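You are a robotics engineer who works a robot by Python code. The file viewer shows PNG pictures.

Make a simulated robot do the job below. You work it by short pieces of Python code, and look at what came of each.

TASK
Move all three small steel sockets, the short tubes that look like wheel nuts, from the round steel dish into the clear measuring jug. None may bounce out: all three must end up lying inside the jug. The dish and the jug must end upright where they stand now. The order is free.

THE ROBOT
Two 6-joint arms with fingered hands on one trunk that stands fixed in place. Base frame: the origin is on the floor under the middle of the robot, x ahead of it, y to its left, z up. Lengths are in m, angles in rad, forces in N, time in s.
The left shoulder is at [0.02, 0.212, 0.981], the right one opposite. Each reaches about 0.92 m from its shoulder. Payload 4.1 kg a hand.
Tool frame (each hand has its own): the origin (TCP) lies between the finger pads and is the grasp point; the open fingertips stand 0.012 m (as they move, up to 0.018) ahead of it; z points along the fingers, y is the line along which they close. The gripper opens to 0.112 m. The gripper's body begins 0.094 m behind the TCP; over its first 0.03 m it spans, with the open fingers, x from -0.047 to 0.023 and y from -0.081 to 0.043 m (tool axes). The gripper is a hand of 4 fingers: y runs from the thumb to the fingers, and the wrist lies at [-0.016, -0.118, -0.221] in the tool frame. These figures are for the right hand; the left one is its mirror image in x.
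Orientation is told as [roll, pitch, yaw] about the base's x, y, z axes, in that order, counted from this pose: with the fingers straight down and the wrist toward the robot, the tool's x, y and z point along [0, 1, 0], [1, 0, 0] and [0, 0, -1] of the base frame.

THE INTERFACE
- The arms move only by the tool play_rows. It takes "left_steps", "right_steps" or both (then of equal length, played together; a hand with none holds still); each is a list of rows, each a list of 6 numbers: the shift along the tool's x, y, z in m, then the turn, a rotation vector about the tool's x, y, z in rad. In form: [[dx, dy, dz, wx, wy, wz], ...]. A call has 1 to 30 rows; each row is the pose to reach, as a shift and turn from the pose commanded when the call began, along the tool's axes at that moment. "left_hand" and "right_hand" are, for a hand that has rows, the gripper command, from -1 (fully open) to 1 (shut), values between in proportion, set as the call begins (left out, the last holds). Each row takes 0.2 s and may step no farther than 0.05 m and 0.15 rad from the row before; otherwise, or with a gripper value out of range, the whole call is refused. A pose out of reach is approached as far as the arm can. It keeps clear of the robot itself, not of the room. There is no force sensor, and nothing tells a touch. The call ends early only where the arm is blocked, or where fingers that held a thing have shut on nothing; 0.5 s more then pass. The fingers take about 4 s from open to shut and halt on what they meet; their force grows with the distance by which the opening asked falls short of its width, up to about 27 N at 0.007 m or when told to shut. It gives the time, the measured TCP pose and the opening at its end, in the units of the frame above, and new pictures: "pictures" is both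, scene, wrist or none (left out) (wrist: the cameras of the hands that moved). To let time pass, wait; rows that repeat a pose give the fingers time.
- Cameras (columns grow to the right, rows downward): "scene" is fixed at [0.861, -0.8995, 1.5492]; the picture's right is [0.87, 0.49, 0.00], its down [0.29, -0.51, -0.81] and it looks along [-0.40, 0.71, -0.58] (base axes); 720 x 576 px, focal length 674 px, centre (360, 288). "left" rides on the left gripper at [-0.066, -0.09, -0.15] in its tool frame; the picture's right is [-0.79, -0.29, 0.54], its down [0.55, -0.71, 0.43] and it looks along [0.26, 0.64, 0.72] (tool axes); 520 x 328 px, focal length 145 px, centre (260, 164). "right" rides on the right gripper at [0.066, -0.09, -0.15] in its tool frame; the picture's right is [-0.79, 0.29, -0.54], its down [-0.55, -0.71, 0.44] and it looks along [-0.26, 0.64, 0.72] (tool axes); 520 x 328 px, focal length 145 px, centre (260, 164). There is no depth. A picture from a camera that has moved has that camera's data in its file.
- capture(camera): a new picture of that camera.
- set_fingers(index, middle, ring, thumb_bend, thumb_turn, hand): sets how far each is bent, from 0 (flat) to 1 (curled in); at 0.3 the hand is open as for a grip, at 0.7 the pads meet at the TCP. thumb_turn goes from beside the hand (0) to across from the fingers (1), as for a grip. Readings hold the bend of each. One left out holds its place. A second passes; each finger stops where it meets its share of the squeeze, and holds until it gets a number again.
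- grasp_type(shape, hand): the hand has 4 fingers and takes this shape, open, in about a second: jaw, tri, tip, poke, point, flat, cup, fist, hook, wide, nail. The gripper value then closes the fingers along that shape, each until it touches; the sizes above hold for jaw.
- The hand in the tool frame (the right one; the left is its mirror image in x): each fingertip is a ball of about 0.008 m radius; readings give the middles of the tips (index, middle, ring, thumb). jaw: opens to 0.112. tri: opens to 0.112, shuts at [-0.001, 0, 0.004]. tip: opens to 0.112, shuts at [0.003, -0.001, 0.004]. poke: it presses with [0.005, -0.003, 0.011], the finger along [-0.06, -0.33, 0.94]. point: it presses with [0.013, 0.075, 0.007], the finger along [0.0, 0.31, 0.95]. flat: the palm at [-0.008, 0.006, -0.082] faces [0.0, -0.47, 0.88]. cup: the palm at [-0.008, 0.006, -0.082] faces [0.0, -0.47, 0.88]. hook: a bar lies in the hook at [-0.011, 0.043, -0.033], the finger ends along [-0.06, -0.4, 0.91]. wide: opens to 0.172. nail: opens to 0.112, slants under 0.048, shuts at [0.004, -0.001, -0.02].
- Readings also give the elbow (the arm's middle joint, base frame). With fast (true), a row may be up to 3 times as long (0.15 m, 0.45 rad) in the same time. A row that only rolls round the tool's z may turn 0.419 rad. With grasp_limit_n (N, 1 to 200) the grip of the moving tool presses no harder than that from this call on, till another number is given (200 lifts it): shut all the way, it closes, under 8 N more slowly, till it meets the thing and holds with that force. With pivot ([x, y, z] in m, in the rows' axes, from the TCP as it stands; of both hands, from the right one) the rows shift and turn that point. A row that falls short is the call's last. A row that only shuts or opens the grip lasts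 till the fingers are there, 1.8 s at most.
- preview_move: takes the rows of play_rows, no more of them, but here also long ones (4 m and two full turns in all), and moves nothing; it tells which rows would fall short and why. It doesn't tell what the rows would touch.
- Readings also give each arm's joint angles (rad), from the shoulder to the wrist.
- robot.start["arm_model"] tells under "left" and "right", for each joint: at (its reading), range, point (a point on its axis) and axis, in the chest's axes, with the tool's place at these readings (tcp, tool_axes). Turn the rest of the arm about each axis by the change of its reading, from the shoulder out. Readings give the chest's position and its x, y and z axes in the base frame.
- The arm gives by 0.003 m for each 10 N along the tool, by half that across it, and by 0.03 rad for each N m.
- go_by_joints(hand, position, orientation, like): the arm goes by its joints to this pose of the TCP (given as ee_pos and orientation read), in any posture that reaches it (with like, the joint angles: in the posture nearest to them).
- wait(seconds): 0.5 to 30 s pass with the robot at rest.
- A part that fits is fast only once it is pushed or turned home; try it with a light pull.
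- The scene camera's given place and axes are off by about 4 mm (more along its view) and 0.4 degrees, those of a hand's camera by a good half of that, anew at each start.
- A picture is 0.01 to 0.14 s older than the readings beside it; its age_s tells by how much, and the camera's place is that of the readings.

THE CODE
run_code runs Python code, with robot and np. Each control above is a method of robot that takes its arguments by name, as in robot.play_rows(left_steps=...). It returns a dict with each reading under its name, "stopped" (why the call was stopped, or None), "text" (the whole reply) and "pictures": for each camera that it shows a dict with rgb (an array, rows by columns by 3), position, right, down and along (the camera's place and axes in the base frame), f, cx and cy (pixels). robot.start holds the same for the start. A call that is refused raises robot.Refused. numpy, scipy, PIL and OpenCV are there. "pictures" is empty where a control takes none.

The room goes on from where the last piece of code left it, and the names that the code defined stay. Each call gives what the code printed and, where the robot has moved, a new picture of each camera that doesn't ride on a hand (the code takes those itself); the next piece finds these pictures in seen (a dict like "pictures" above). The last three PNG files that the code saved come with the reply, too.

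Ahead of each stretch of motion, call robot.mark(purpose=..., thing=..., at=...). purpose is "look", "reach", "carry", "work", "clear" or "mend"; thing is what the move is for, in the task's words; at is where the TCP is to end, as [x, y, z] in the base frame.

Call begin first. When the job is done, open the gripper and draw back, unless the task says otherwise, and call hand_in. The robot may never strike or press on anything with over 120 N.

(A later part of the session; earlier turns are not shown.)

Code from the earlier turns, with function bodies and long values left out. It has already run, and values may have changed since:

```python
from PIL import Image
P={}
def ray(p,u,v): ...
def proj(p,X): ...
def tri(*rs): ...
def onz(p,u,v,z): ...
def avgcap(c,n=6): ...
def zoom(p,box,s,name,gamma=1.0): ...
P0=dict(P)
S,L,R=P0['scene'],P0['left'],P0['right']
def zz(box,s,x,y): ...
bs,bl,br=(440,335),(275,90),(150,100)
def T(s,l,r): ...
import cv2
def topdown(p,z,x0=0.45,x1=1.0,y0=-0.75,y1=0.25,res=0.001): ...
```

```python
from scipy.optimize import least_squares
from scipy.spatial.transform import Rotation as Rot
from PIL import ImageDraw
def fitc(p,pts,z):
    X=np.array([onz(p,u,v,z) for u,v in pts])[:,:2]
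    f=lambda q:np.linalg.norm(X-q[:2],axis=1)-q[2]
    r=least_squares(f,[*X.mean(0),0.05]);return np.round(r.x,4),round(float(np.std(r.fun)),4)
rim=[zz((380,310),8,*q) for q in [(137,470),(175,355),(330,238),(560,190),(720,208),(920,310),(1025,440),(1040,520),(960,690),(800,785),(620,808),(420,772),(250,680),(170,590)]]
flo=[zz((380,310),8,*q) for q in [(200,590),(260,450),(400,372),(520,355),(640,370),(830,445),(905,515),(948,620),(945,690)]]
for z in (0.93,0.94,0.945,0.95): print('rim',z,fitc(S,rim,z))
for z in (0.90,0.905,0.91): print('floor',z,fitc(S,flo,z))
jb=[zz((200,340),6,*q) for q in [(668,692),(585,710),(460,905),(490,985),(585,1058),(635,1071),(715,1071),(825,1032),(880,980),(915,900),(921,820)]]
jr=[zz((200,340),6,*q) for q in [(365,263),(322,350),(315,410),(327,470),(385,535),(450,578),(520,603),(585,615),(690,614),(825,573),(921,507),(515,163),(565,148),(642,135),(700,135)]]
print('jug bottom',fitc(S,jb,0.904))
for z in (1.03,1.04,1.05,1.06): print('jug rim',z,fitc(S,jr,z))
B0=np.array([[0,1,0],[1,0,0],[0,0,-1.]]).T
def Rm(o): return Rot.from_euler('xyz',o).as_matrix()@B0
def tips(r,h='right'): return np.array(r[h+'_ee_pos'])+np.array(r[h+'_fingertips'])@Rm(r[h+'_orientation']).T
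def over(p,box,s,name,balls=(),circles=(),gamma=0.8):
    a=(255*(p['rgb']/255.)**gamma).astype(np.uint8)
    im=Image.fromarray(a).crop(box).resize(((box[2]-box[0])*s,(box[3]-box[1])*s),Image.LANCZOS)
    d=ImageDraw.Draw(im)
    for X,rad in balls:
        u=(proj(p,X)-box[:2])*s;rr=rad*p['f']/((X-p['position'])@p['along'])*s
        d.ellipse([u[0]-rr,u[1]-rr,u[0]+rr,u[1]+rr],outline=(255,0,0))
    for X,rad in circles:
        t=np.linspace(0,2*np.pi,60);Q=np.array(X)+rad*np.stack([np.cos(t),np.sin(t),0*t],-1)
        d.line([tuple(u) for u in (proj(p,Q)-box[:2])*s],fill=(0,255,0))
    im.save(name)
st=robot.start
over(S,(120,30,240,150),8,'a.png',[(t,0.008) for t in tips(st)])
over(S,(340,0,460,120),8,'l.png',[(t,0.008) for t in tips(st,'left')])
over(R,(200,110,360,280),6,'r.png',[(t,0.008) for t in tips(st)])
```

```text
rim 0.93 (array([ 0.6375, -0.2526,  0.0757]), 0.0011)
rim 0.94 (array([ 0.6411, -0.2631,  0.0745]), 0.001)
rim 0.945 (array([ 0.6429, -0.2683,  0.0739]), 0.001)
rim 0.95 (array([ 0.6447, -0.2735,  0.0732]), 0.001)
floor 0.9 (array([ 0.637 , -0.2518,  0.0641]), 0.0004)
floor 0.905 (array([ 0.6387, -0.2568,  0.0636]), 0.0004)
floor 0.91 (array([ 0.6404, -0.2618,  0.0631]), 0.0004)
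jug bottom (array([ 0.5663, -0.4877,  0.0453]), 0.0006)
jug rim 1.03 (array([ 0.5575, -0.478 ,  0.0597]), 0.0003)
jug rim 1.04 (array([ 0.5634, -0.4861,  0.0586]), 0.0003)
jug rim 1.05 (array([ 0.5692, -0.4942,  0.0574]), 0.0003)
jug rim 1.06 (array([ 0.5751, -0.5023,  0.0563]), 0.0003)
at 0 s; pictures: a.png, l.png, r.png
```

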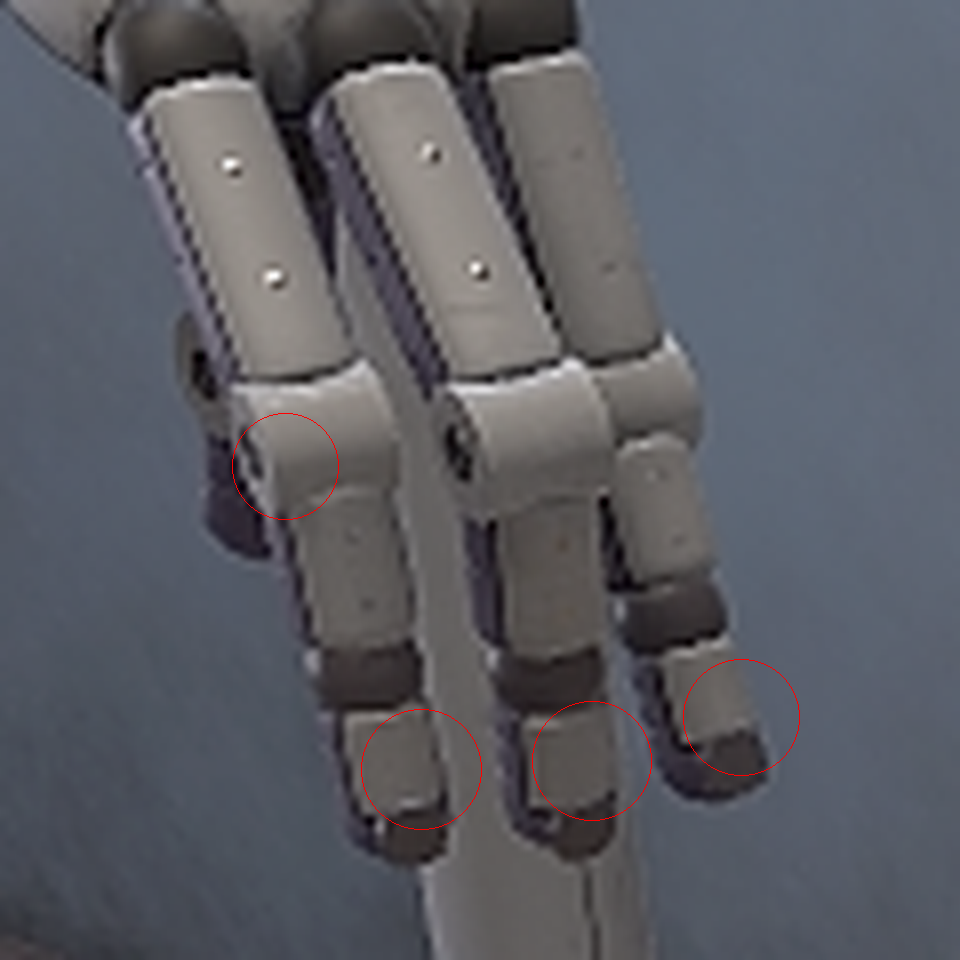

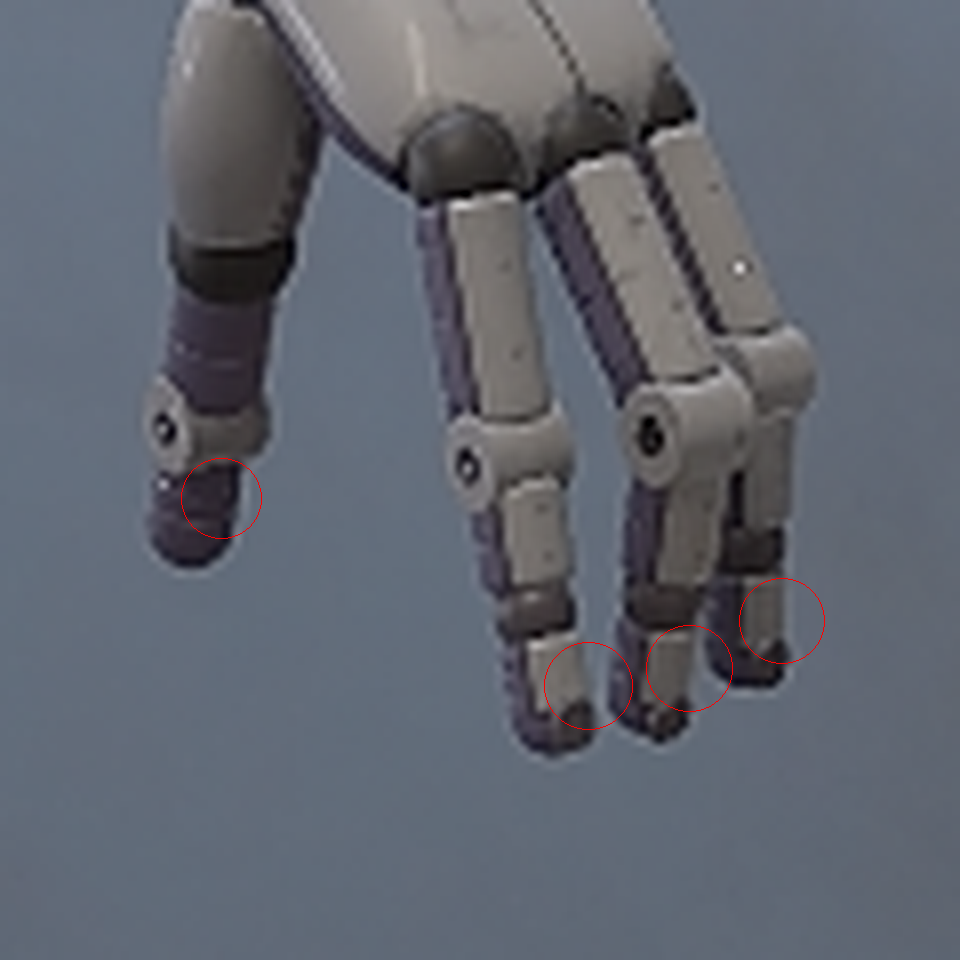

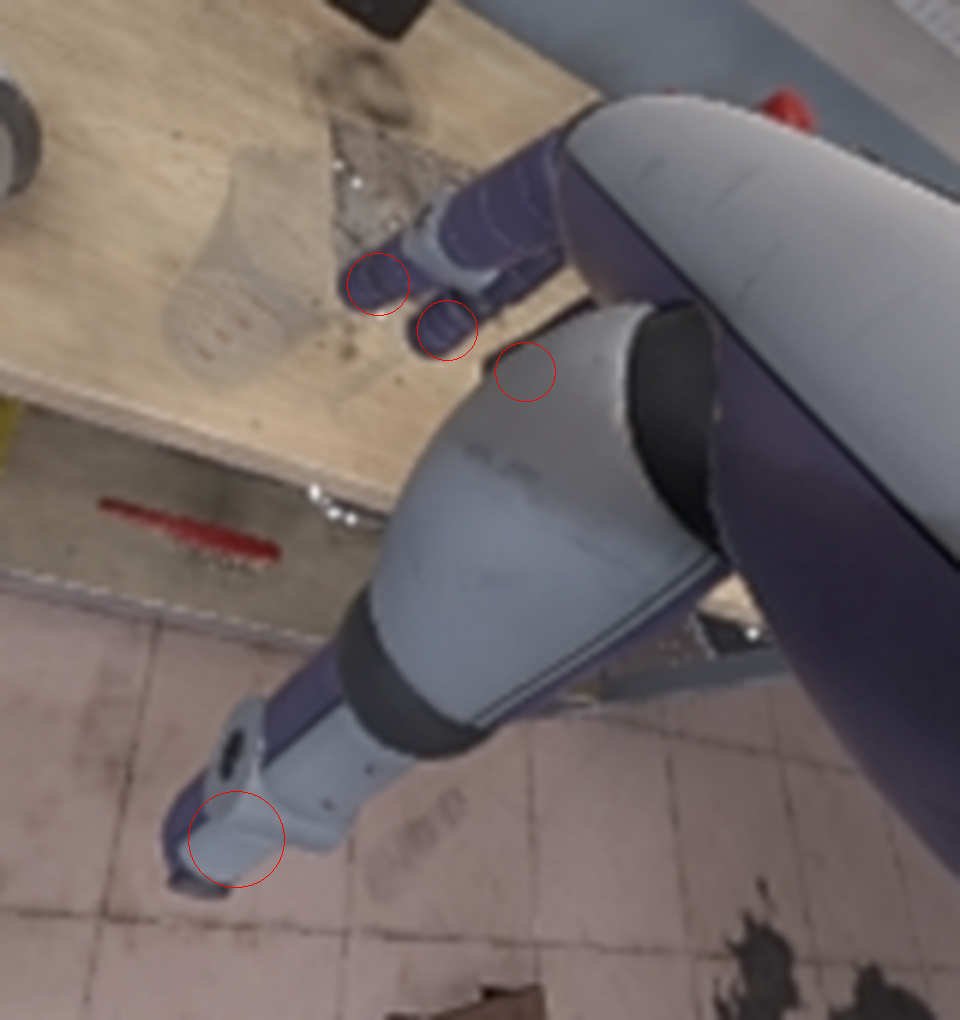

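```python
def corr(p,d):
    A=np.array([p['right'],p['down'],p['along']]).T
    q=dict(p);q['position']=np.array(p['position'])+A@d[:3]
    A2=A@Rot.from_rotvec(d[3:]).as_matrix()
    q['right'],q['down'],q['along']=A2.T
    return q
td=lambda a:np.array([1.0-a[1]*0.0008,0.25-a[0]*0.0008,0.90])
K=[((694,189),(688,177),(687,189)),((440,295),(433,284),(434,295)),((679,573),(669,567),(670,572)),((405,494),(396,485),(398,493)),((456,519),(446,510),(449,517)),((350,544),(340,536),(342,543)),((869,330),(861,322),(862,330)),((961,630),(949,625),(951,631)),((98,251),None,(95,250)),((798,79),(794,68),(792,80))]
obs=[] # (cam idx, picture, knot idx, uv, sigma)
for i,k in enumerate(K):
    for c,(p,a) in enumerate(zip((S,L,R),k)):
        if a: obs.append((c,p,i,proj(p,td(a)),0.5 if c==0 else 0.35))
fobs=[]
tr,tl=tips(st),tips(st,'left')
for X,uv in [(tr[0],(715,748)),(tr[1],(565,803)),(tr[2],(397,810))]: fobs.append((0,S,X,np.array(zz((120,30),8,*uv)),1.5))
for X,uv in [(tl[0],(553,714)),(tl[1],(651,702)),(tl[2],(747,648)),(tl[3],(189,528))]: fobs.append((0,S,X,np.array(zz((340,0),8,*uv)),1.5))
for X,uv in [(tr[0],(370,283)),(tr[1],(439,329))]: fobs.append((2,R,X,np.array(zz((200,110),6,*uv)),1.2))
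def BA():
    nk=len(K)
    def f(q):
        D=q[:18].reshape(3,6);z=q[18];kk=q[19:].reshape(-1,2);r=[]
        r+=list(D[0]/[.003,.003,.005,.005,.005,.005])+list(D[1]/[.002,.002,.003,.003,.003,.003])+list(D[2]/[.002,.002,.003,.003,.003,.003])
        for c,p,i,uv,s in obs: r+=list((proj(corr(p,D[c]),[*kk[i],z])-uv)/s)
        for c,p,X,uv,s in fobs: r+=list((proj(corr(p,D[c]),X)-uv)/s)
        return np.array(r)
    q0=np.r_[np.zeros(18),0.9,np.array([td(k[0])[:2] for k in K]).ravel()]
    r=least_squares(f,q0,x_scale=0.001)
    sd=np.sqrt(np.diag(np.linalg.inv(r.jac.T@r.jac)))
    print(np.round(r.x[:18].reshape(3,6),4),'z',r.x[18],sd[18],'rms',np.std(r.fun))
    return r.x[:18].reshape(3,6),r.x[18],r.x[19:].reshape(-1,2)
D,ZT,KK=BA()
Sc,Lc,Rc=[corr(p,d) for p,d in zip((S,L,R),D)]
def T(s,l,r):
    rs=[]
    if s: rs.append(ray(Sc,*zz(bs,14,*s)))
    if l: rs.append(ray(Lc,*zz(bl,16,*l)))
    if r: rs.append(ray(Rc,*zz(br,16,*r)))
    X,e=tri(*rs);return np.round(X,4),np.round(e,4)
print('dish c',T((155,712),(528,550),(572,540)))
print('upright top',T((392,305),(378,655),(350,422)))
print('lying',T((500,600),(385,520),(530,395)))
print('outside',T((975,560),(212,650),None))
for z in (0.93,0.935,0.94,0.945): print('rim',z,fitc(Sc,rim,z))
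for z in (0.90,0.905,0.91): print('floor',z,fitc(Sc,flo,z))
print('jug bottom',fitc(Sc,jb,ZT+0.004))
for z in (1.03,1.04,1.05,1.06): print('jug rim',z,fitc(Sc,jr,z))
```

```text
[[ 0.0022 -0.0025 -0.0019  0.0016  0.0021  0.0052]
 [ 0.0009  0.0003 -0.0037 -0.0004  0.004  -0.0005]
 [ 0.002   0.0003 -0.0028  0.0005  0.0007  0.0021]] z 0.9006192327350719 0.0017471375850476297 rms 0.4137418798229541
dish c (array([ 0.6426, -0.2597,  0.9125]), array([0.0002, 0.0013, 0.0013]))
upright top (array([ 0.6458, -0.211 ,  0.9288]), array([0.0002, 0.0005, 0.0004]))
lying (array([ 0.6705, -0.2451,  0.9289]), array([0.0006, 0.0013, 0.0014]))
outside (array([ 0.7048, -0.2035,  0.9148]), array([0.0007, 0.0007]))
rim 0.93 (array([ 0.639 , -0.2466,  0.0762]), 0.001)
rim 0.935 (array([ 0.6408, -0.2518,  0.0756]), 0.001)
rim 0.94 (array([ 0.6426, -0.257 ,  0.075 ]), 0.001)
rim 0.945 (array([ 0.6444, -0.2623,  0.0744]), 0.001)
floor 0.9 (array([ 0.6384, -0.2458,  0.0645]), 0.0004)
floor 0.905 (array([ 0.6401, -0.2508,  0.064 ]), 0.0004)
floor 0.91 (array([ 0.6419, -0.2558,  0.0635]), 0.0004)
jug bottom (array([ 0.5665, -0.4831,  0.0456]), 0.0006)
jug rim 1.03 (array([ 0.5574, -0.4721,  0.0603]), 0.0003)
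jug rim 1.04 (array([ 0.5632, -0.4802,  0.0591]), 0.0003)
jug rim 1.05 (array([ 0.5691, -0.4884,  0.058 ]), 0.0003)
jug rim 1.06 (array([ 0.5749, -0.4965,  0.0568]), 0.0003)
at 0 s; pictures: none, as the robot has not moved
```

```python
S2=avgcap('scene',12)
print(np.abs(S2['rgb'].astype(int)-S['rgb']).mean())
a=S2['rgb'][345:397,452:496].astype(float)
a=np.clip((a-20)/(170-20),0,1)*255
im=Image.fromarray(a.astype(np.uint8))
W=Image.new('RGB',(44*14*2,52*14))
W.paste(im.resize((44*14,52*14),Image.NEAREST),(0,0));W.paste(im.resize((44*14,52*14),Image.BICUBIC),(44*14,0));W.save('a.png')
zoom(S2,(390,320,530,430),4,'l.png')
```

```text
0.30350517618312756
at 0 s; pictures: a.png, l.png
```

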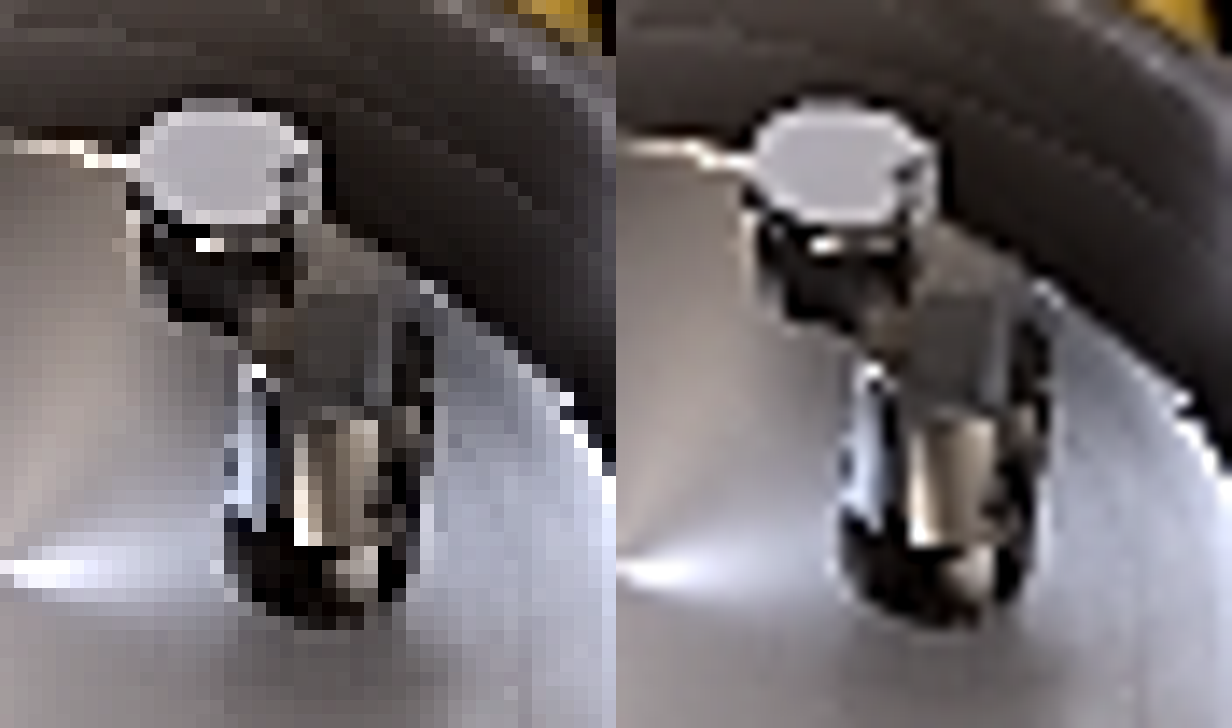

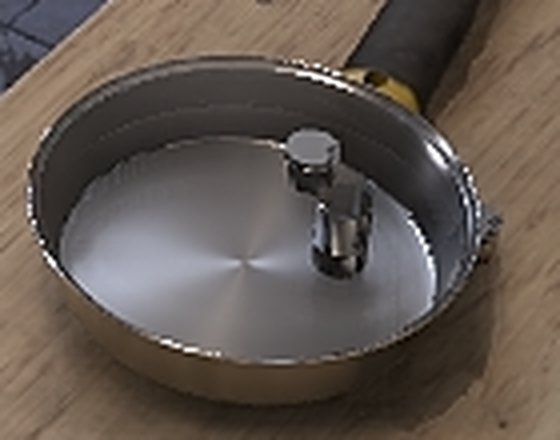

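```python
from scipy.interpolate import PchipInterpolator
cmd={'p':np.array([0.3062,-0.3484,1.2707]),'o':np.array([0.,0.,-0.414])}
def rows_for(poses):
    R0=Rm(cmd['o']);out=[]
    for q in poses:
        out.append([*map(float,R0.T@(np.array(q[:3])-cmd['p'])),*map(float,Rot.from_matrix(R0.T@Rm(q[3:])).as_rotvec())])
    return out
def path(wps,step=0.035,rstep=0.11,n=None):
    W=np.array([[*cmd['p'],*cmd['o']]]+[list(w) for w in wps],float)
    d=np.diff(W,axis=0);seg=np.maximum(np.linalg.norm(d[:,:3],axis=1)/step,np.linalg.norm(d[:,3:],axis=1)/rstep)
    s=np.r_[0,np.cumsum(seg)];f=PchipInterpolator(s,W)
    n=n or int(np.ceil(s[-1]*1.25))+1
    t=np.linspace(0,1,n+1)[1:];e=0.5*t+0.5*(3*t*t-2*t**3)
    return f(e*s[-1])
def play(poses,**kw):
    global last
    r=robot.play_rows(right_steps=rows_for(poses),**kw);last=r
    cmd['p']=np.array(poses[-1][:3],float);cmd['o']=np.array(poses[-1][3:],float)
    show(r);return r
def show(r):
    print('stopped',r['stopped'],'t',r['clock'],'pos',r['right_ee_pos'],'ori',r['right_orientation'],'w',r['right_width'],'\n tips',r['right_fingertips'],'bend',r['right_bend'],'q',r['right_joint angles'])
def prev(poses):
    print(robot.preview_move(right_steps=rows_for(poses))['text'])
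p1=path([(0.668,-0.245,0.995,0,0,0)]);print(len(p1));prev(p1)
prev([(0.668,-0.245,0.995,0,0,0),(0.67,-0.245,0.93,0,0,0),(0.66,-0.26,1.1,0,0,0),(0.566,-0.484,1.1,0,0,-0.4),(0.566,-0.484,0.98,0,0,-0.4)])
for yaw in (-1.2,-0.8,-0.4,0.4,0.8):
    print(yaw);prev([(0.668,-0.245,0.995,0,0,0),(0.705,-0.2,0.995,0,0,yaw),(0.705,-0.2,0.915,0,0,yaw)])
```

```text
18
every row is in reach
right fingertips at the last pose, as now bent (base frame): [[0.731, -0.233, 0.992], [0.732, -0.256, 0.992], [0.732, -0.279, 0.996], [0.604, -0.245, 0.994]]
every row is in reach
right fingertips at the last pose, as now bent (base frame): [[0.629, -0.497, 0.977], [0.621, -0.519, 0.977], [0.612, -0.54, 0.981], [0.507, -0.459, 0.979]]
-1.2
right hand would fall short: row 2 (row 2: the arm is stretched; short by 0.004 m and 0.07 rad; another posture of the arm reaches the last pose)
right fingertips at the last pose, as now bent (base frame): [[0.739, -0.254, 0.912], [0.718, -0.264, 0.912], [0.697, -0.272, 0.916], [0.682, -0.14, 0.914]]
-0.8
every row is in reach
right fingertips at the last pose, as now bent (base frame): [[0.758, -0.237, 0.912], [0.742, -0.254, 0.912], [0.725, -0.27, 0.916], [0.661, -0.154, 0.914]]
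-0.4
every row is in reach
right fingertips at the last pose, as now bent (base frame): [[0.768, -0.213, 0.912], [0.76, -0.235, 0.912], [0.751, -0.256, 0.916], [0.646, -0.175, 0.914]]
0.4
every row is in reach
right fingertips at the last pose, as now bent (base frame): [[0.759, -0.164, 0.912], [0.768, -0.185, 0.912], [0.777, -0.206, 0.916], [0.646, -0.225, 0.914]]
0.8
every row is in reach
right fingertips at the last pose, as now bent (base frame): [[0.74, -0.146, 0.912], [0.758, -0.162, 0.912], [0.774, -0.178, 0.916], [0.661, -0.246, 0.914]]
at 0 s; pictures: scene
```

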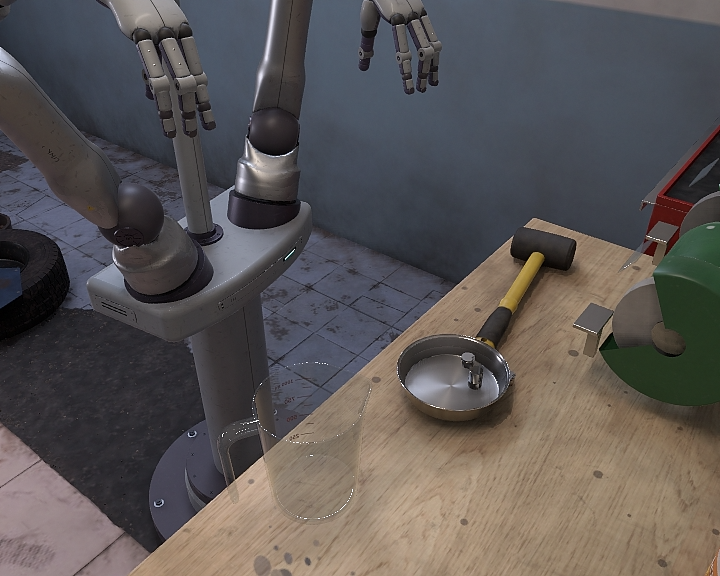

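```python
robot.mark(purpose='reach',thing='steel socket',at=[0.67,-0.245,0.935])
r=robot.grasp_type(shape='tip',hand='right');show(r)
g=lambda w:1-2*w/0.112
r=play(path([(0.60,-0.26,1.09,0,0,-0.08),(0.668,-0.245,0.99,0,0,0)]),right_hand=g(0.046))
R1=avgcap('right');S1=avgcap('scene');r1=r
zoom(R1,(0,0,520,328),2,'r.png')
u=proj(R1,[0.655,-0.24,0.92]).astype(int);print(u)
zoom(R1,(u[0]-60,u[1]-50,u[0]+60,u[1]+50),10,'l.png',0.8)
zoom(S1,(360,130,600,430),4,'a.png',0.8)
```

```text
stopped None t 0.9 pos [0.306, -0.3483, 1.2708] ori [0.001, -0.001, -0.413] w 0.1119 
 tips [[0.0121, 0.063, 0.004], [-0.0104, -0.015, -0.0338], [-0.027, -0.0172, -0.0382], [-0.0002, -0.0638, 0.0016]] bend [0.3, 0.9, 0.9, 0.3, 0.97] q [-0.654, -0.281, 0.0, 1.602, -0.824, 1.607, 0.833]
stopped None t 5.1 pos [0.6689, -0.2458, 0.9907] ori [0.002, 0.006, 0.002] w 0.0447 
 tips [[0.0091, 0.0296, 0.0043], [-0.0114, -0.0162, -0.0346], [-0.0268, -0.0214, -0.0464], [-0.0003, -0.0312, 0.0031]] bend [0.54, 0.91, 0.94, 0.55, 1.0] q [-0.152, 0.613, 0.0, 1.386, -0.668, 0.623, 0.485]
[228 214]
at 5 s; pictures: scene, r.png, l.png, a.png
```

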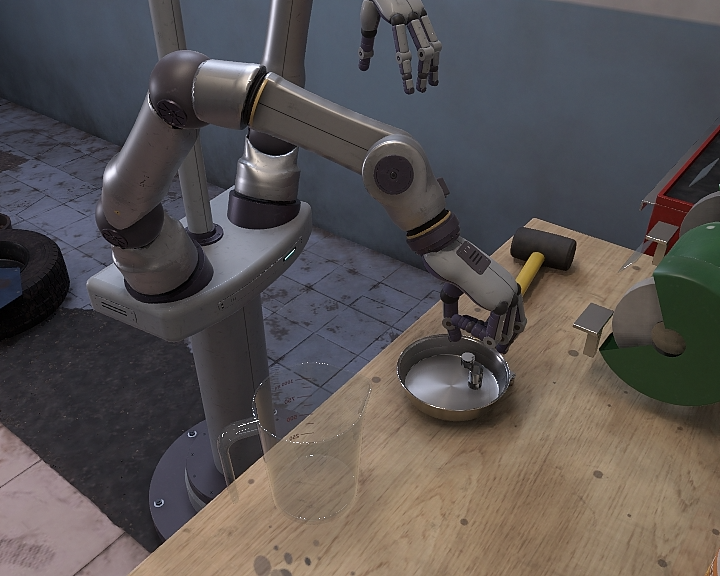

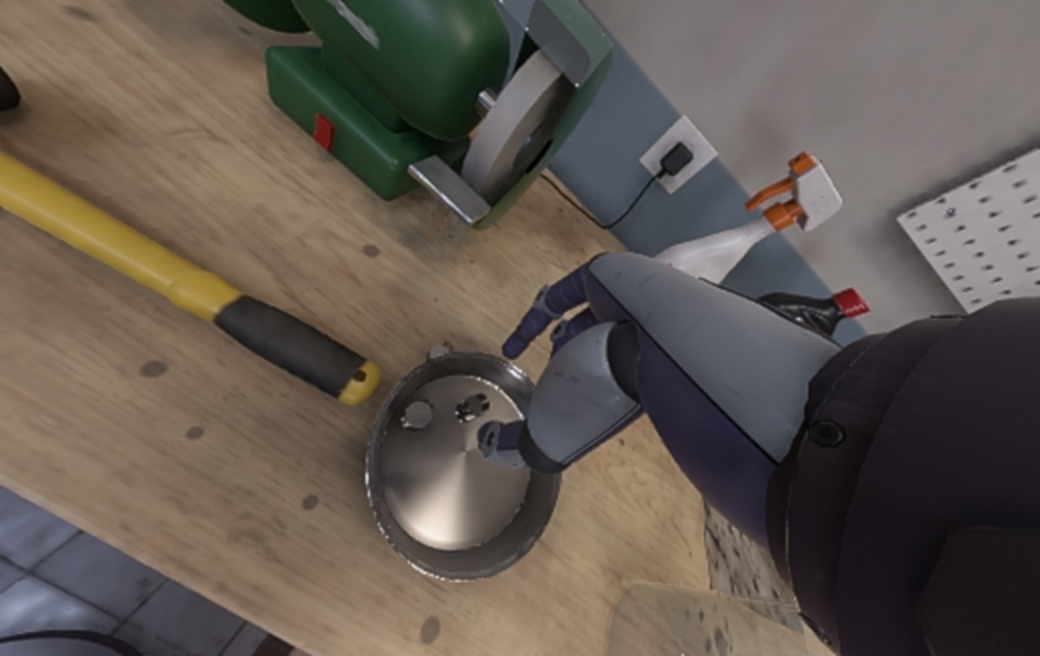

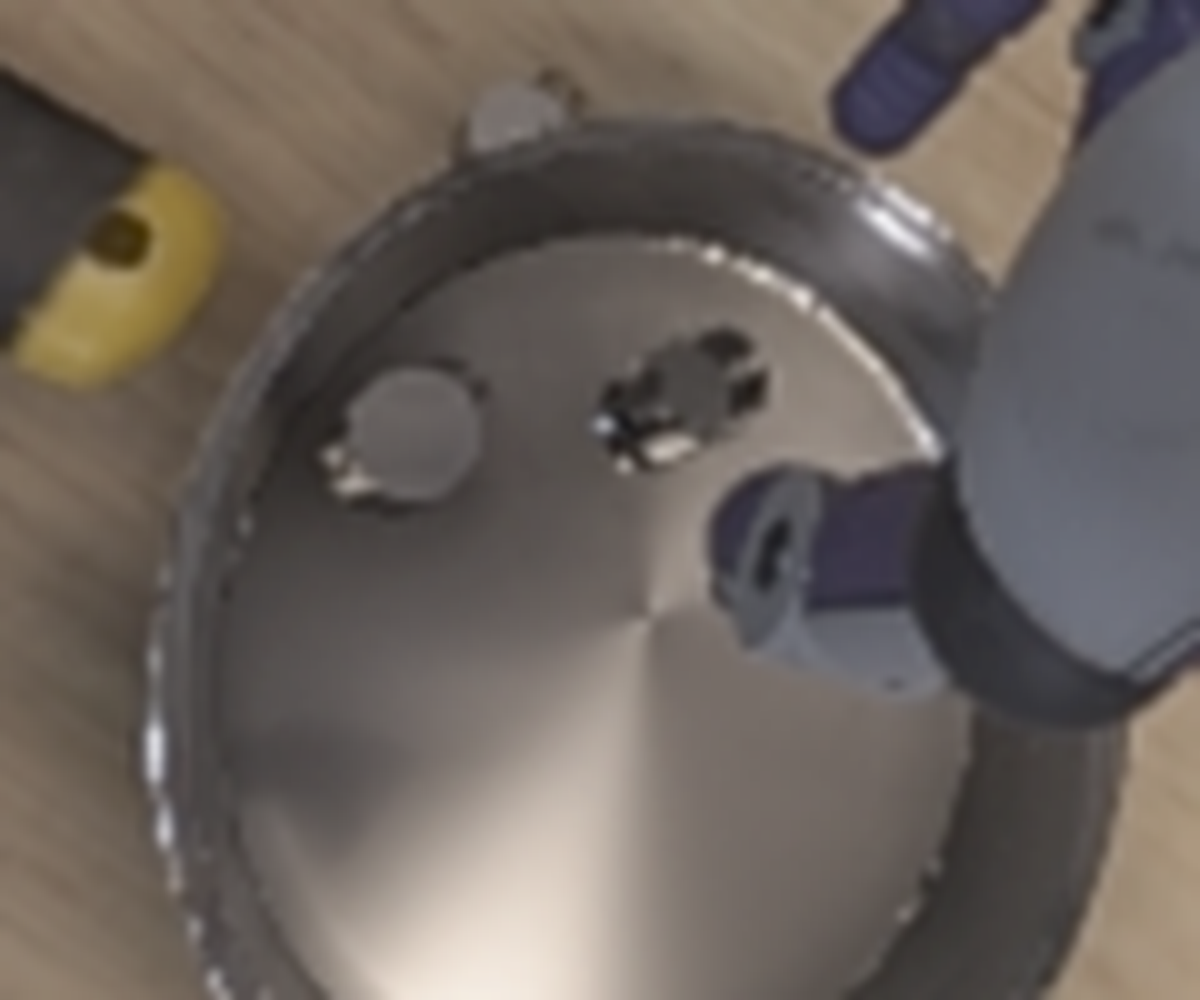

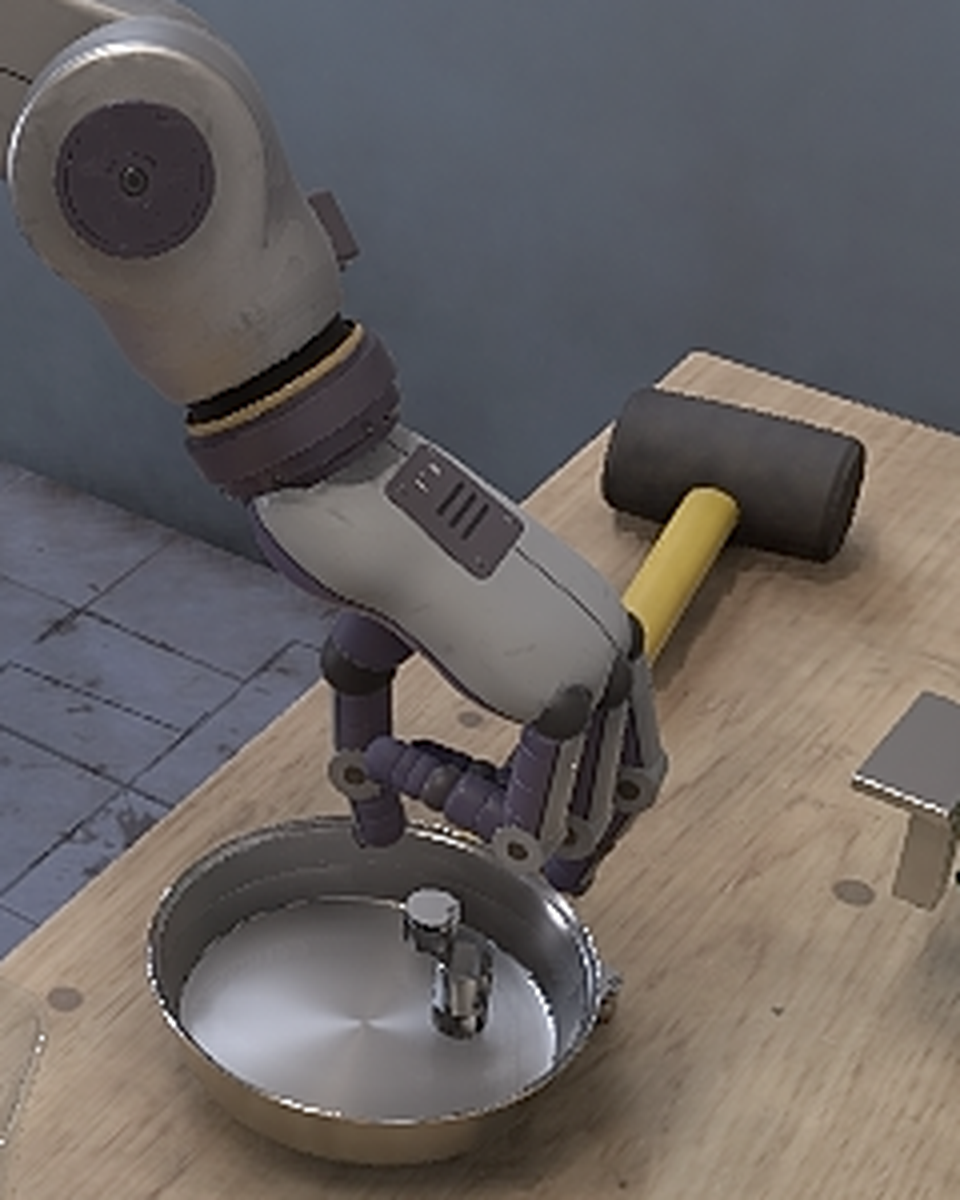

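```python
def enh(p,box,s,lo,hi):
    a=p['rgb'][box[1]:box[3],box[0]:box[2]].astype(float)
    a=np.clip((a-lo)/(hi-lo),0,1)*255
    return Image.fromarray(a.astype(np.uint8)).resize(((box[2]-box[0])*s,(box[3]-box[1])*s),Image.BICUBIC)
enh(S1,(445,332,525,400),14,20,140).save('a.png')
enh(R1,(192,162,256,222),16,30,160).save('r.png')
Image.fromarray(topdown(corr(R1,D[2]),0.90,res=0.0008)).save('l.png')
print(np.round(proj(corr(R1,D[2]),np.c_[KK,np.full(len(KK),ZT)])*2,1))
```

```text
[[552.9 313. ]
 [369.6 252.3]
 [429.3 636.8]
 [149.3 373. ]
 [191.3 438.7]
 [-65.  395.1]
 [622.3 444.1]
 [672.6 814.5]
 [ 77.6  13.8]
 [605.4 305.4]]
at 5 s; pictures: a.png, r.png, l.png
```

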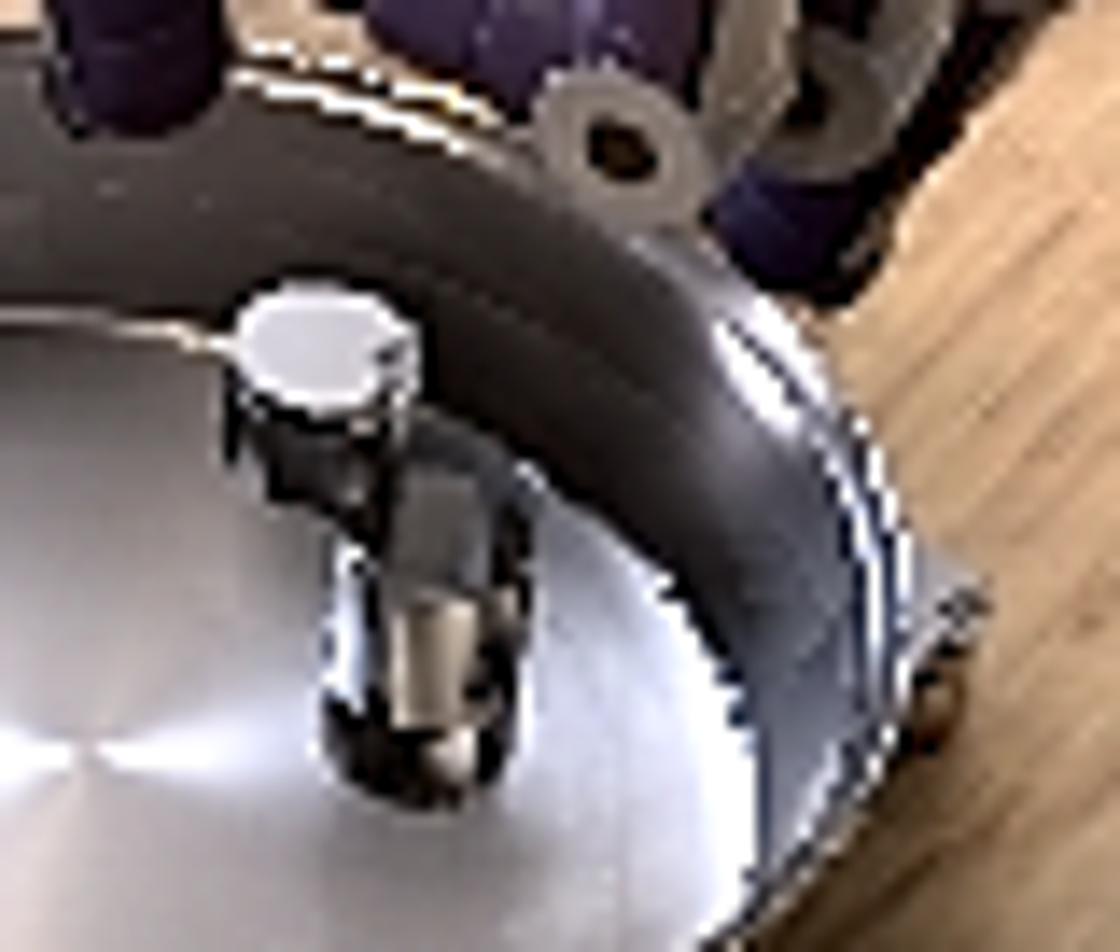

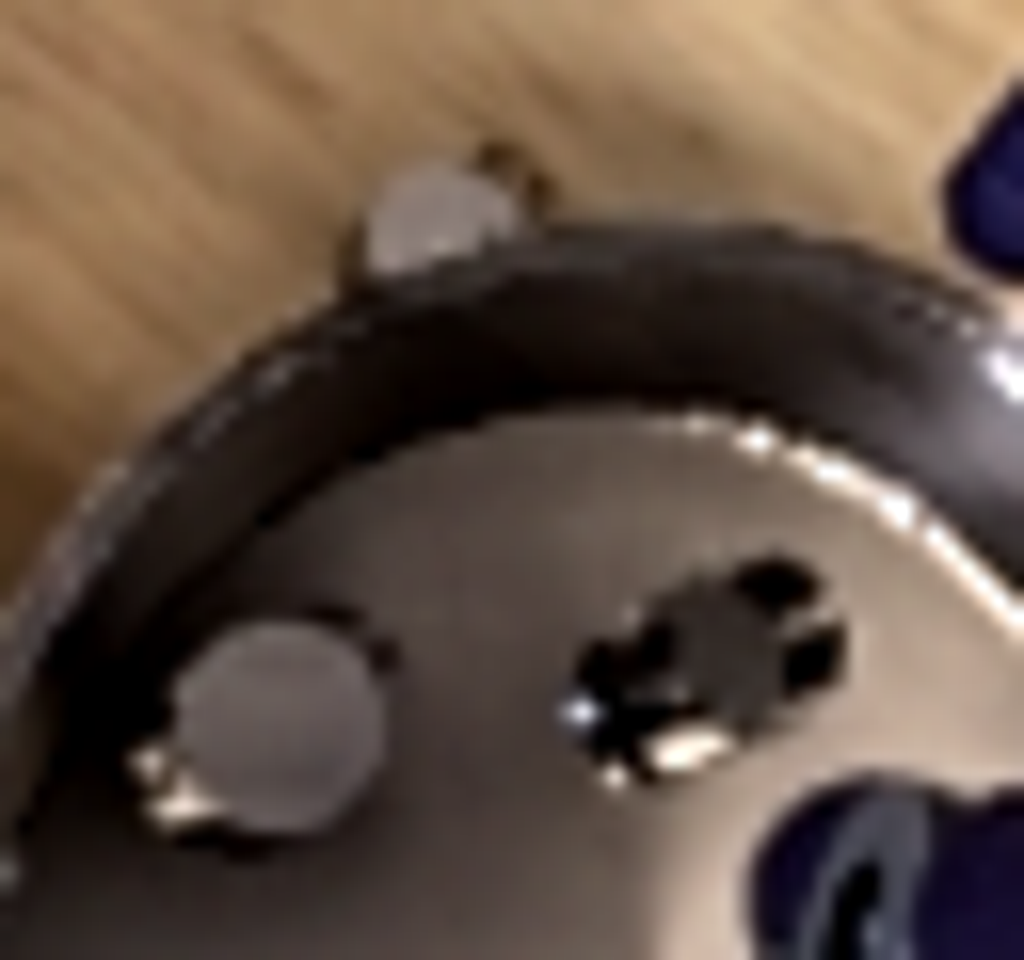

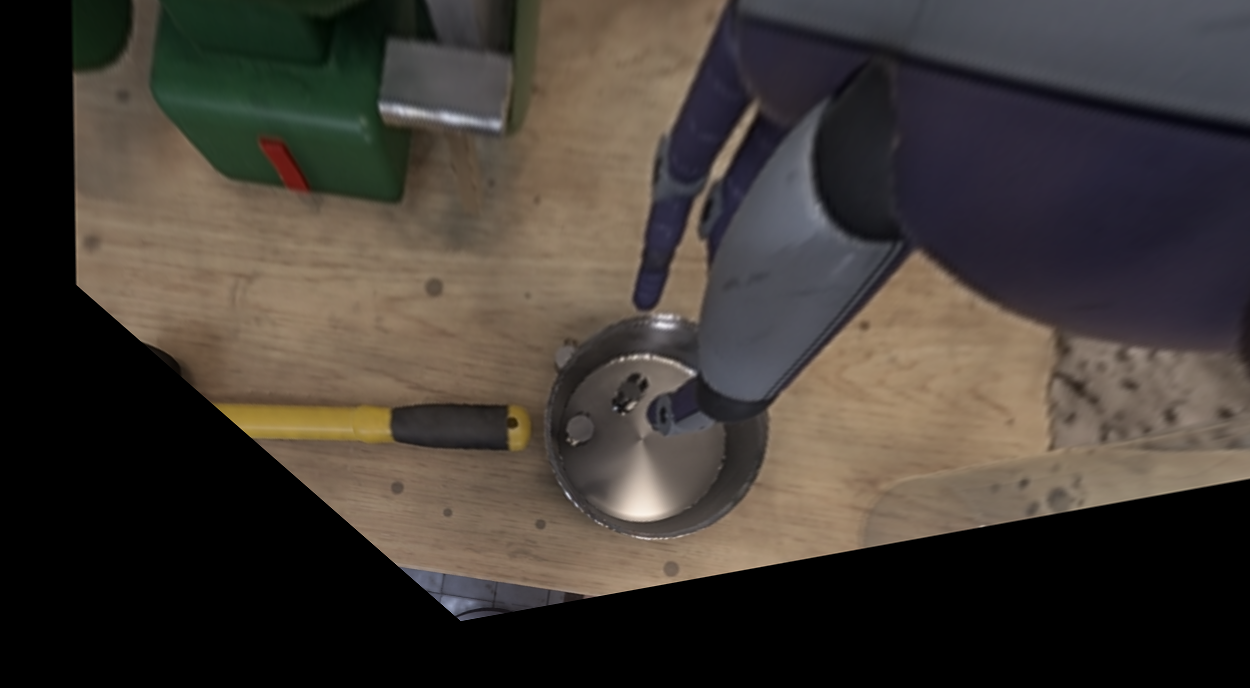

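```python
def blob(p,uv,rad=5):
    a=p['rgb'].astype(float).mean(2);uv=np.array(uv,float)
    for it in range(4):
        V,U=np.mgrid[0:a.shape[0],0:a.shape[1]]+0.5
        d=np.hypot(U-uv[0],V-uv[1]);bg=np.median(a[(d>rad)&(d<rad+3)])
        w=np.clip(bg-a,0,None)*(d<=rad);w=np.clip(w-0.35*w.max(),0,0.4*w.max())
        uv=np.array([(w*U).sum(),(w*V).sum()])/w.sum()
    return uv
R1c=corr(R1,D[2])
K.append(((541,528),(539,520),(541,528)))
obs+= [(1,L,10,proj(L,td(K[10][1])),0.35),(2,R,10,proj(R,td(K[10][2])),0.35)]
for i,a,rad in [(1,(434,287),6),(2,(671,568),9),(3,(397,488),8),(4,(447,512),6),(8,(92,243),6),(10,(540,524),6)]:
    u0=proj(R1c,td(a));u=blob(R1,u0,rad);print(i,u0,u);obs.append((2,R1,i,u,0.4))
obs=[(c,p,i,(blob(p,uv,6) if c==0 else uv),s) for c,p,i,uv,s in obs]
D,ZT,KK=BA()
Sc,Lc,Rc=[corr(p,d) for p,d in zip((S,L,R),D)];R1c=corr(R1,D[2]);S1c=corr(S1,D[0])
b1=(192,162)
def T2(s,r): 
    X,e=tri(ray(Sc,*zz(bs,14,*s)),ray(R1c,*zz(b1,16,*r)));return np.round(X,4),np.round(e,4)
print('dish',tri(ray(Sc,*zz(bs,14,155,712)),ray(R1c,*zz((168,164),10,648,618))))
print('flat',T2((392,305),(280,725)))
for z in (0.91,0.915,0.92,0.93): print('out',onz(R1c,*zz(b1,16,442,238),z))
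print('out',tri(ray(Lc,*zz(bl,16,212,650)),ray(R1c,*zz(b1,16,442,238))))
for z in (0.935,0.94,0.945): print('rim',z,fitc(Sc,rim,z))
print('jug bottom',fitc(Sc,jb,ZT+0.004))
for z in (1.04,1.05): print('jug rim',z,fitc(Sc,jr,z))
print('tall',T2((500,600),(708,675)))
```

```text
1 [185.7817724 125.4079851] [185.59697678 125.49298963]
2 [215.46180234 314.6548359 ] [215.21295907 314.96437071]
3 [ 76.73685375 184.87143774] [ 77.05619605 184.43759664]
4 [ 97.48289419 216.32222424] [ 97.62873635 216.46380655]
8 [40.17455152  7.18058557] [40.43799324  6.79368658]
10 [154.99556666 251.25290641] [155.12724406 251.11001941]
[[ 0.002  -0.0028 -0.0046  0.0007  0.0035  0.0038]
 [ 0.0001  0.0011 -0.0042 -0.001   0.003  -0.0004]
 [ 0.0014  0.0011 -0.0043  0.0022  0.0012  0.0026]] z 0.8993787811198257 0.0011942598867376514 rms 0.4311526387255091
dish (array([ 0.64422262, -0.2587695 ,  0.91155356]), [0.00017255793004374993, 0.00017255793004369434])
flat (array([ 0.6474, -0.2096,  0.9276]), array([0.0001, 0.0001]))
out [ 0.70754881 -0.20107617  0.91      ]
out [ 0.70481007 -0.20061862  0.915     ]
out [ 0.70207133 -0.20016107  0.92      ]
out [ 0.69659386 -0.19924597  0.93      ]
out (array([ 0.70340645, -0.20086741,  0.9166723 ]), [0.0005989095234023986, 0.0005989095234023562])
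rim 0.935 (array([ 0.6426, -0.252 ,  0.0757]), 0.001)
rim 0.94 (array([ 0.6444, -0.2573,  0.0751]), 0.001)
rim 0.945 (array([ 0.6461, -0.2625,  0.0745]), 0.001)
jug bottom (array([ 0.5676, -0.4832,  0.0458]), 0.0006)
jug rim 1.04 (array([ 0.5645, -0.481 ,  0.0592]), 0.0003)
jug rim 1.05 (array([ 0.5703, -0.4892,  0.0581]), 0.0003)
tall (array([ 0.672 , -0.2446,  0.9274]), array([0.0004, 0.0004]))
at 5 s; pictures: none, as the robot has not moved
```

```python
cs=[((0.672,-0.2446,z),0.009) for z in (0.9115,0.9275,0.9435)]+[((0.6474,-0.2096,z),0.009) for z in (0.9115,0.9276)]+[((0.7045,-0.2006,z),0.009) for z in (0.8995,0.9155)]
over(S1c,(445,332,525,400),14,'a.png',circles=cs,gamma=0.7)
over(R1c,(192,162,256,222),16,'r.png',circles=cs,gamma=0.7)
over(S1c,(430,270,540,365),10,'l.png',[(t,0.008) for t in tips(r1)],gamma=0.6)
```

```text
at 5 s; pictures: a.png, r.png, l.png
```

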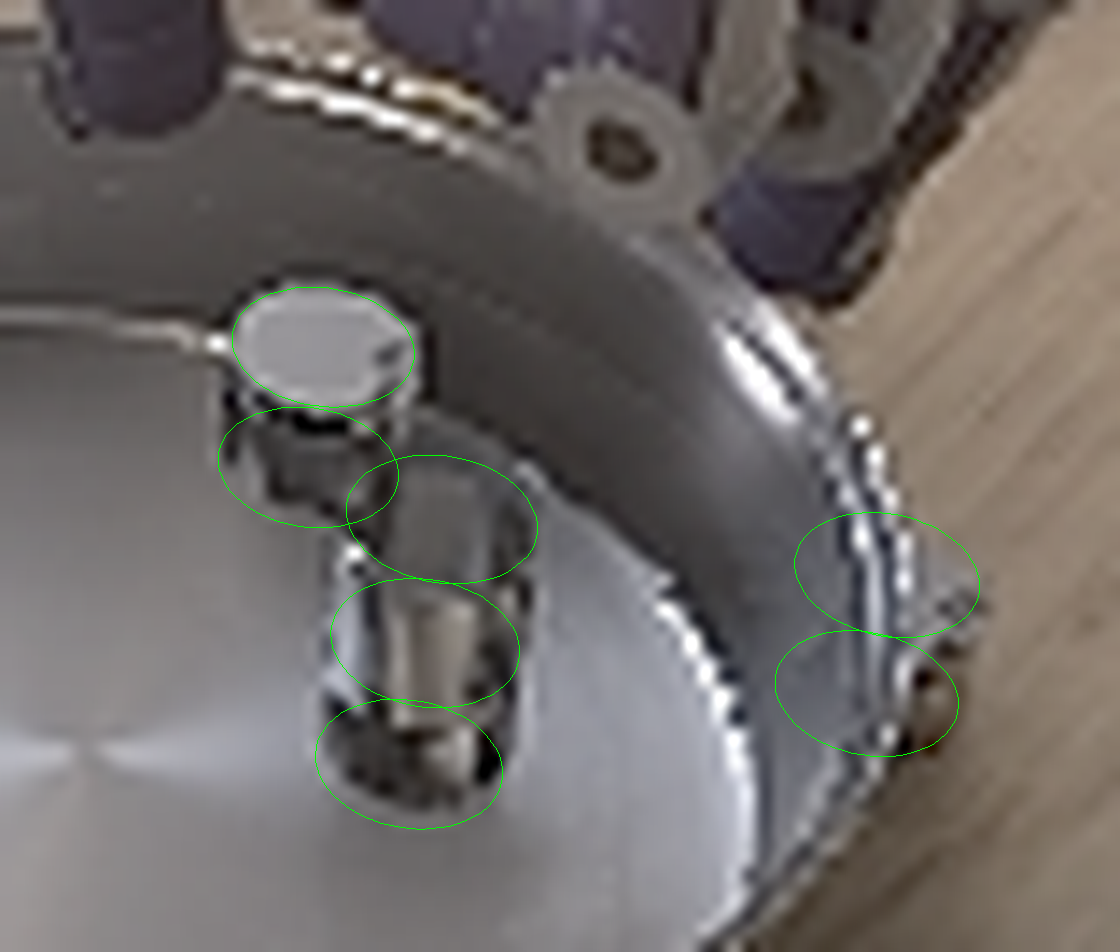

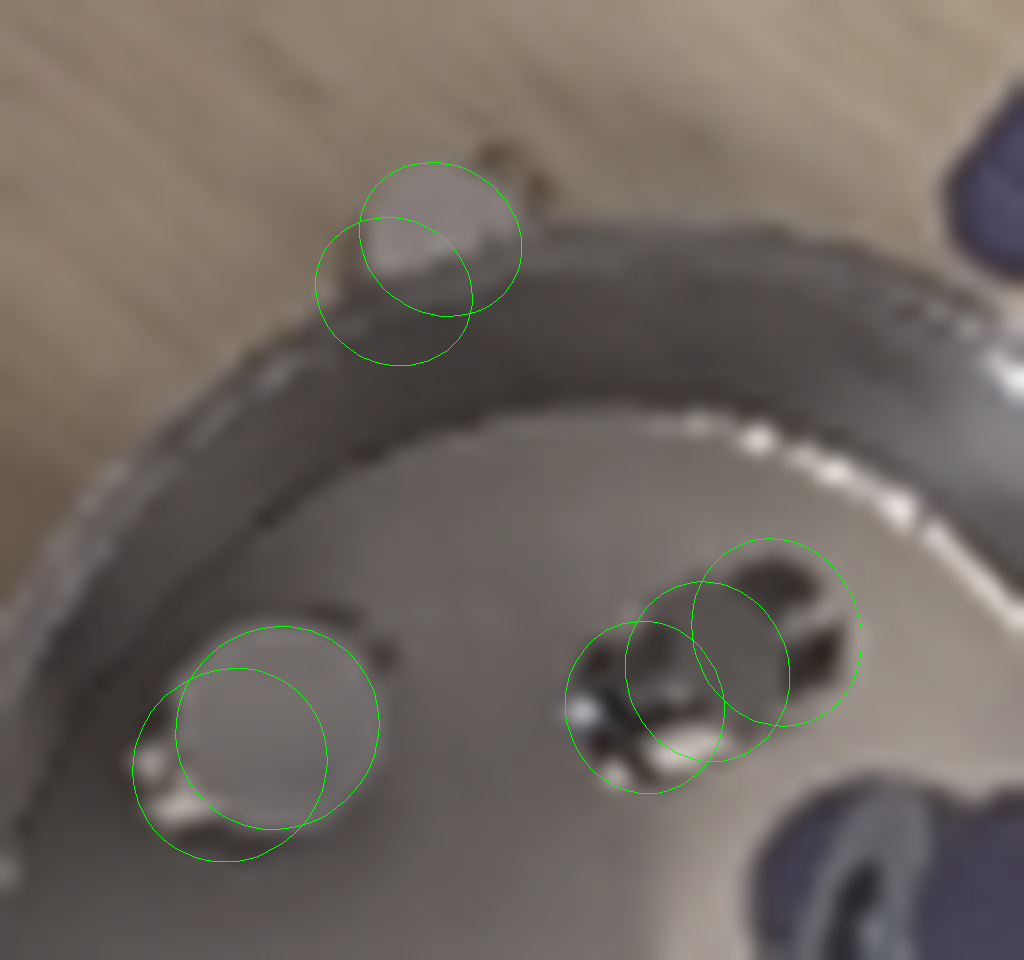

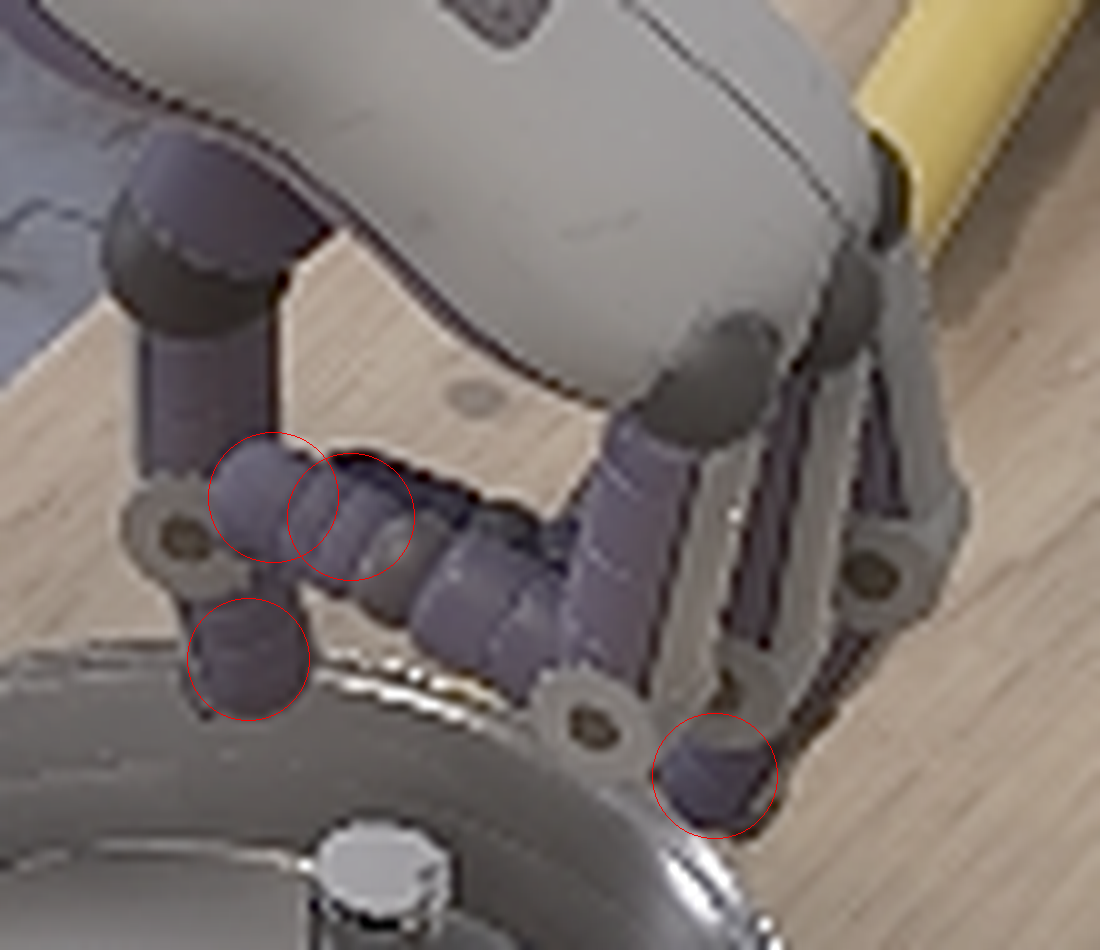

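```python
robot.mark(purpose='reach',thing='steel socket',at=[0.672,-0.248,0.938])
r=play(path([(0.6712,-0.2476,0.965,0,0,0),(0.6716,-0.2478,0.938,0,0,0)],n=6),right_hand=g(0.035))
def look(c=(0.665,-0.235,0.925),circles=(),balls=()):
    global Rn,Sn
    Rn=corr(avgcap('right'),D[2]);Sn=corr(avgcap('scene'),D[0])
    u=proj(Rn,c).astype(int);over(Rn,(u[0]-55,u[1]-48,u[0]+55,u[1]+48),10,'r.png',balls,circles,gamma=0.7)
    v=proj(Sn,c).astype(int);over(Sn,(v[0]-60,v[1]-60,v[0]+60,v[1]+45),9,'a.png',balls,circles,gamma=0.7)
    print('boxes',(u[0]-55,u[1]-48),(v[0]-60,v[1]-60))
look()
```

```text
stopped None t 6.7 pos [0.6712, -0.2475, 0.9405] ori [0.002, 0.004, 0.002] w 0.0352 
 tips [[0.0087, 0.0239, 0.0039], [-0.0114, -0.0162, -0.0346], [-0.0268, -0.0212, -0.0449], [-0.0001, -0.0262, 0.0029]] bend [0.58, 0.91, 0.94, 0.58, 1.0] q [-0.103, 0.644, 0.0, 1.517, -0.824, 0.473, 0.637]
boxes (np.int64(188), np.int64(148)) (np.int64(412), np.int64(313))
at 7 s; pictures: scene, r.png, a.png
```

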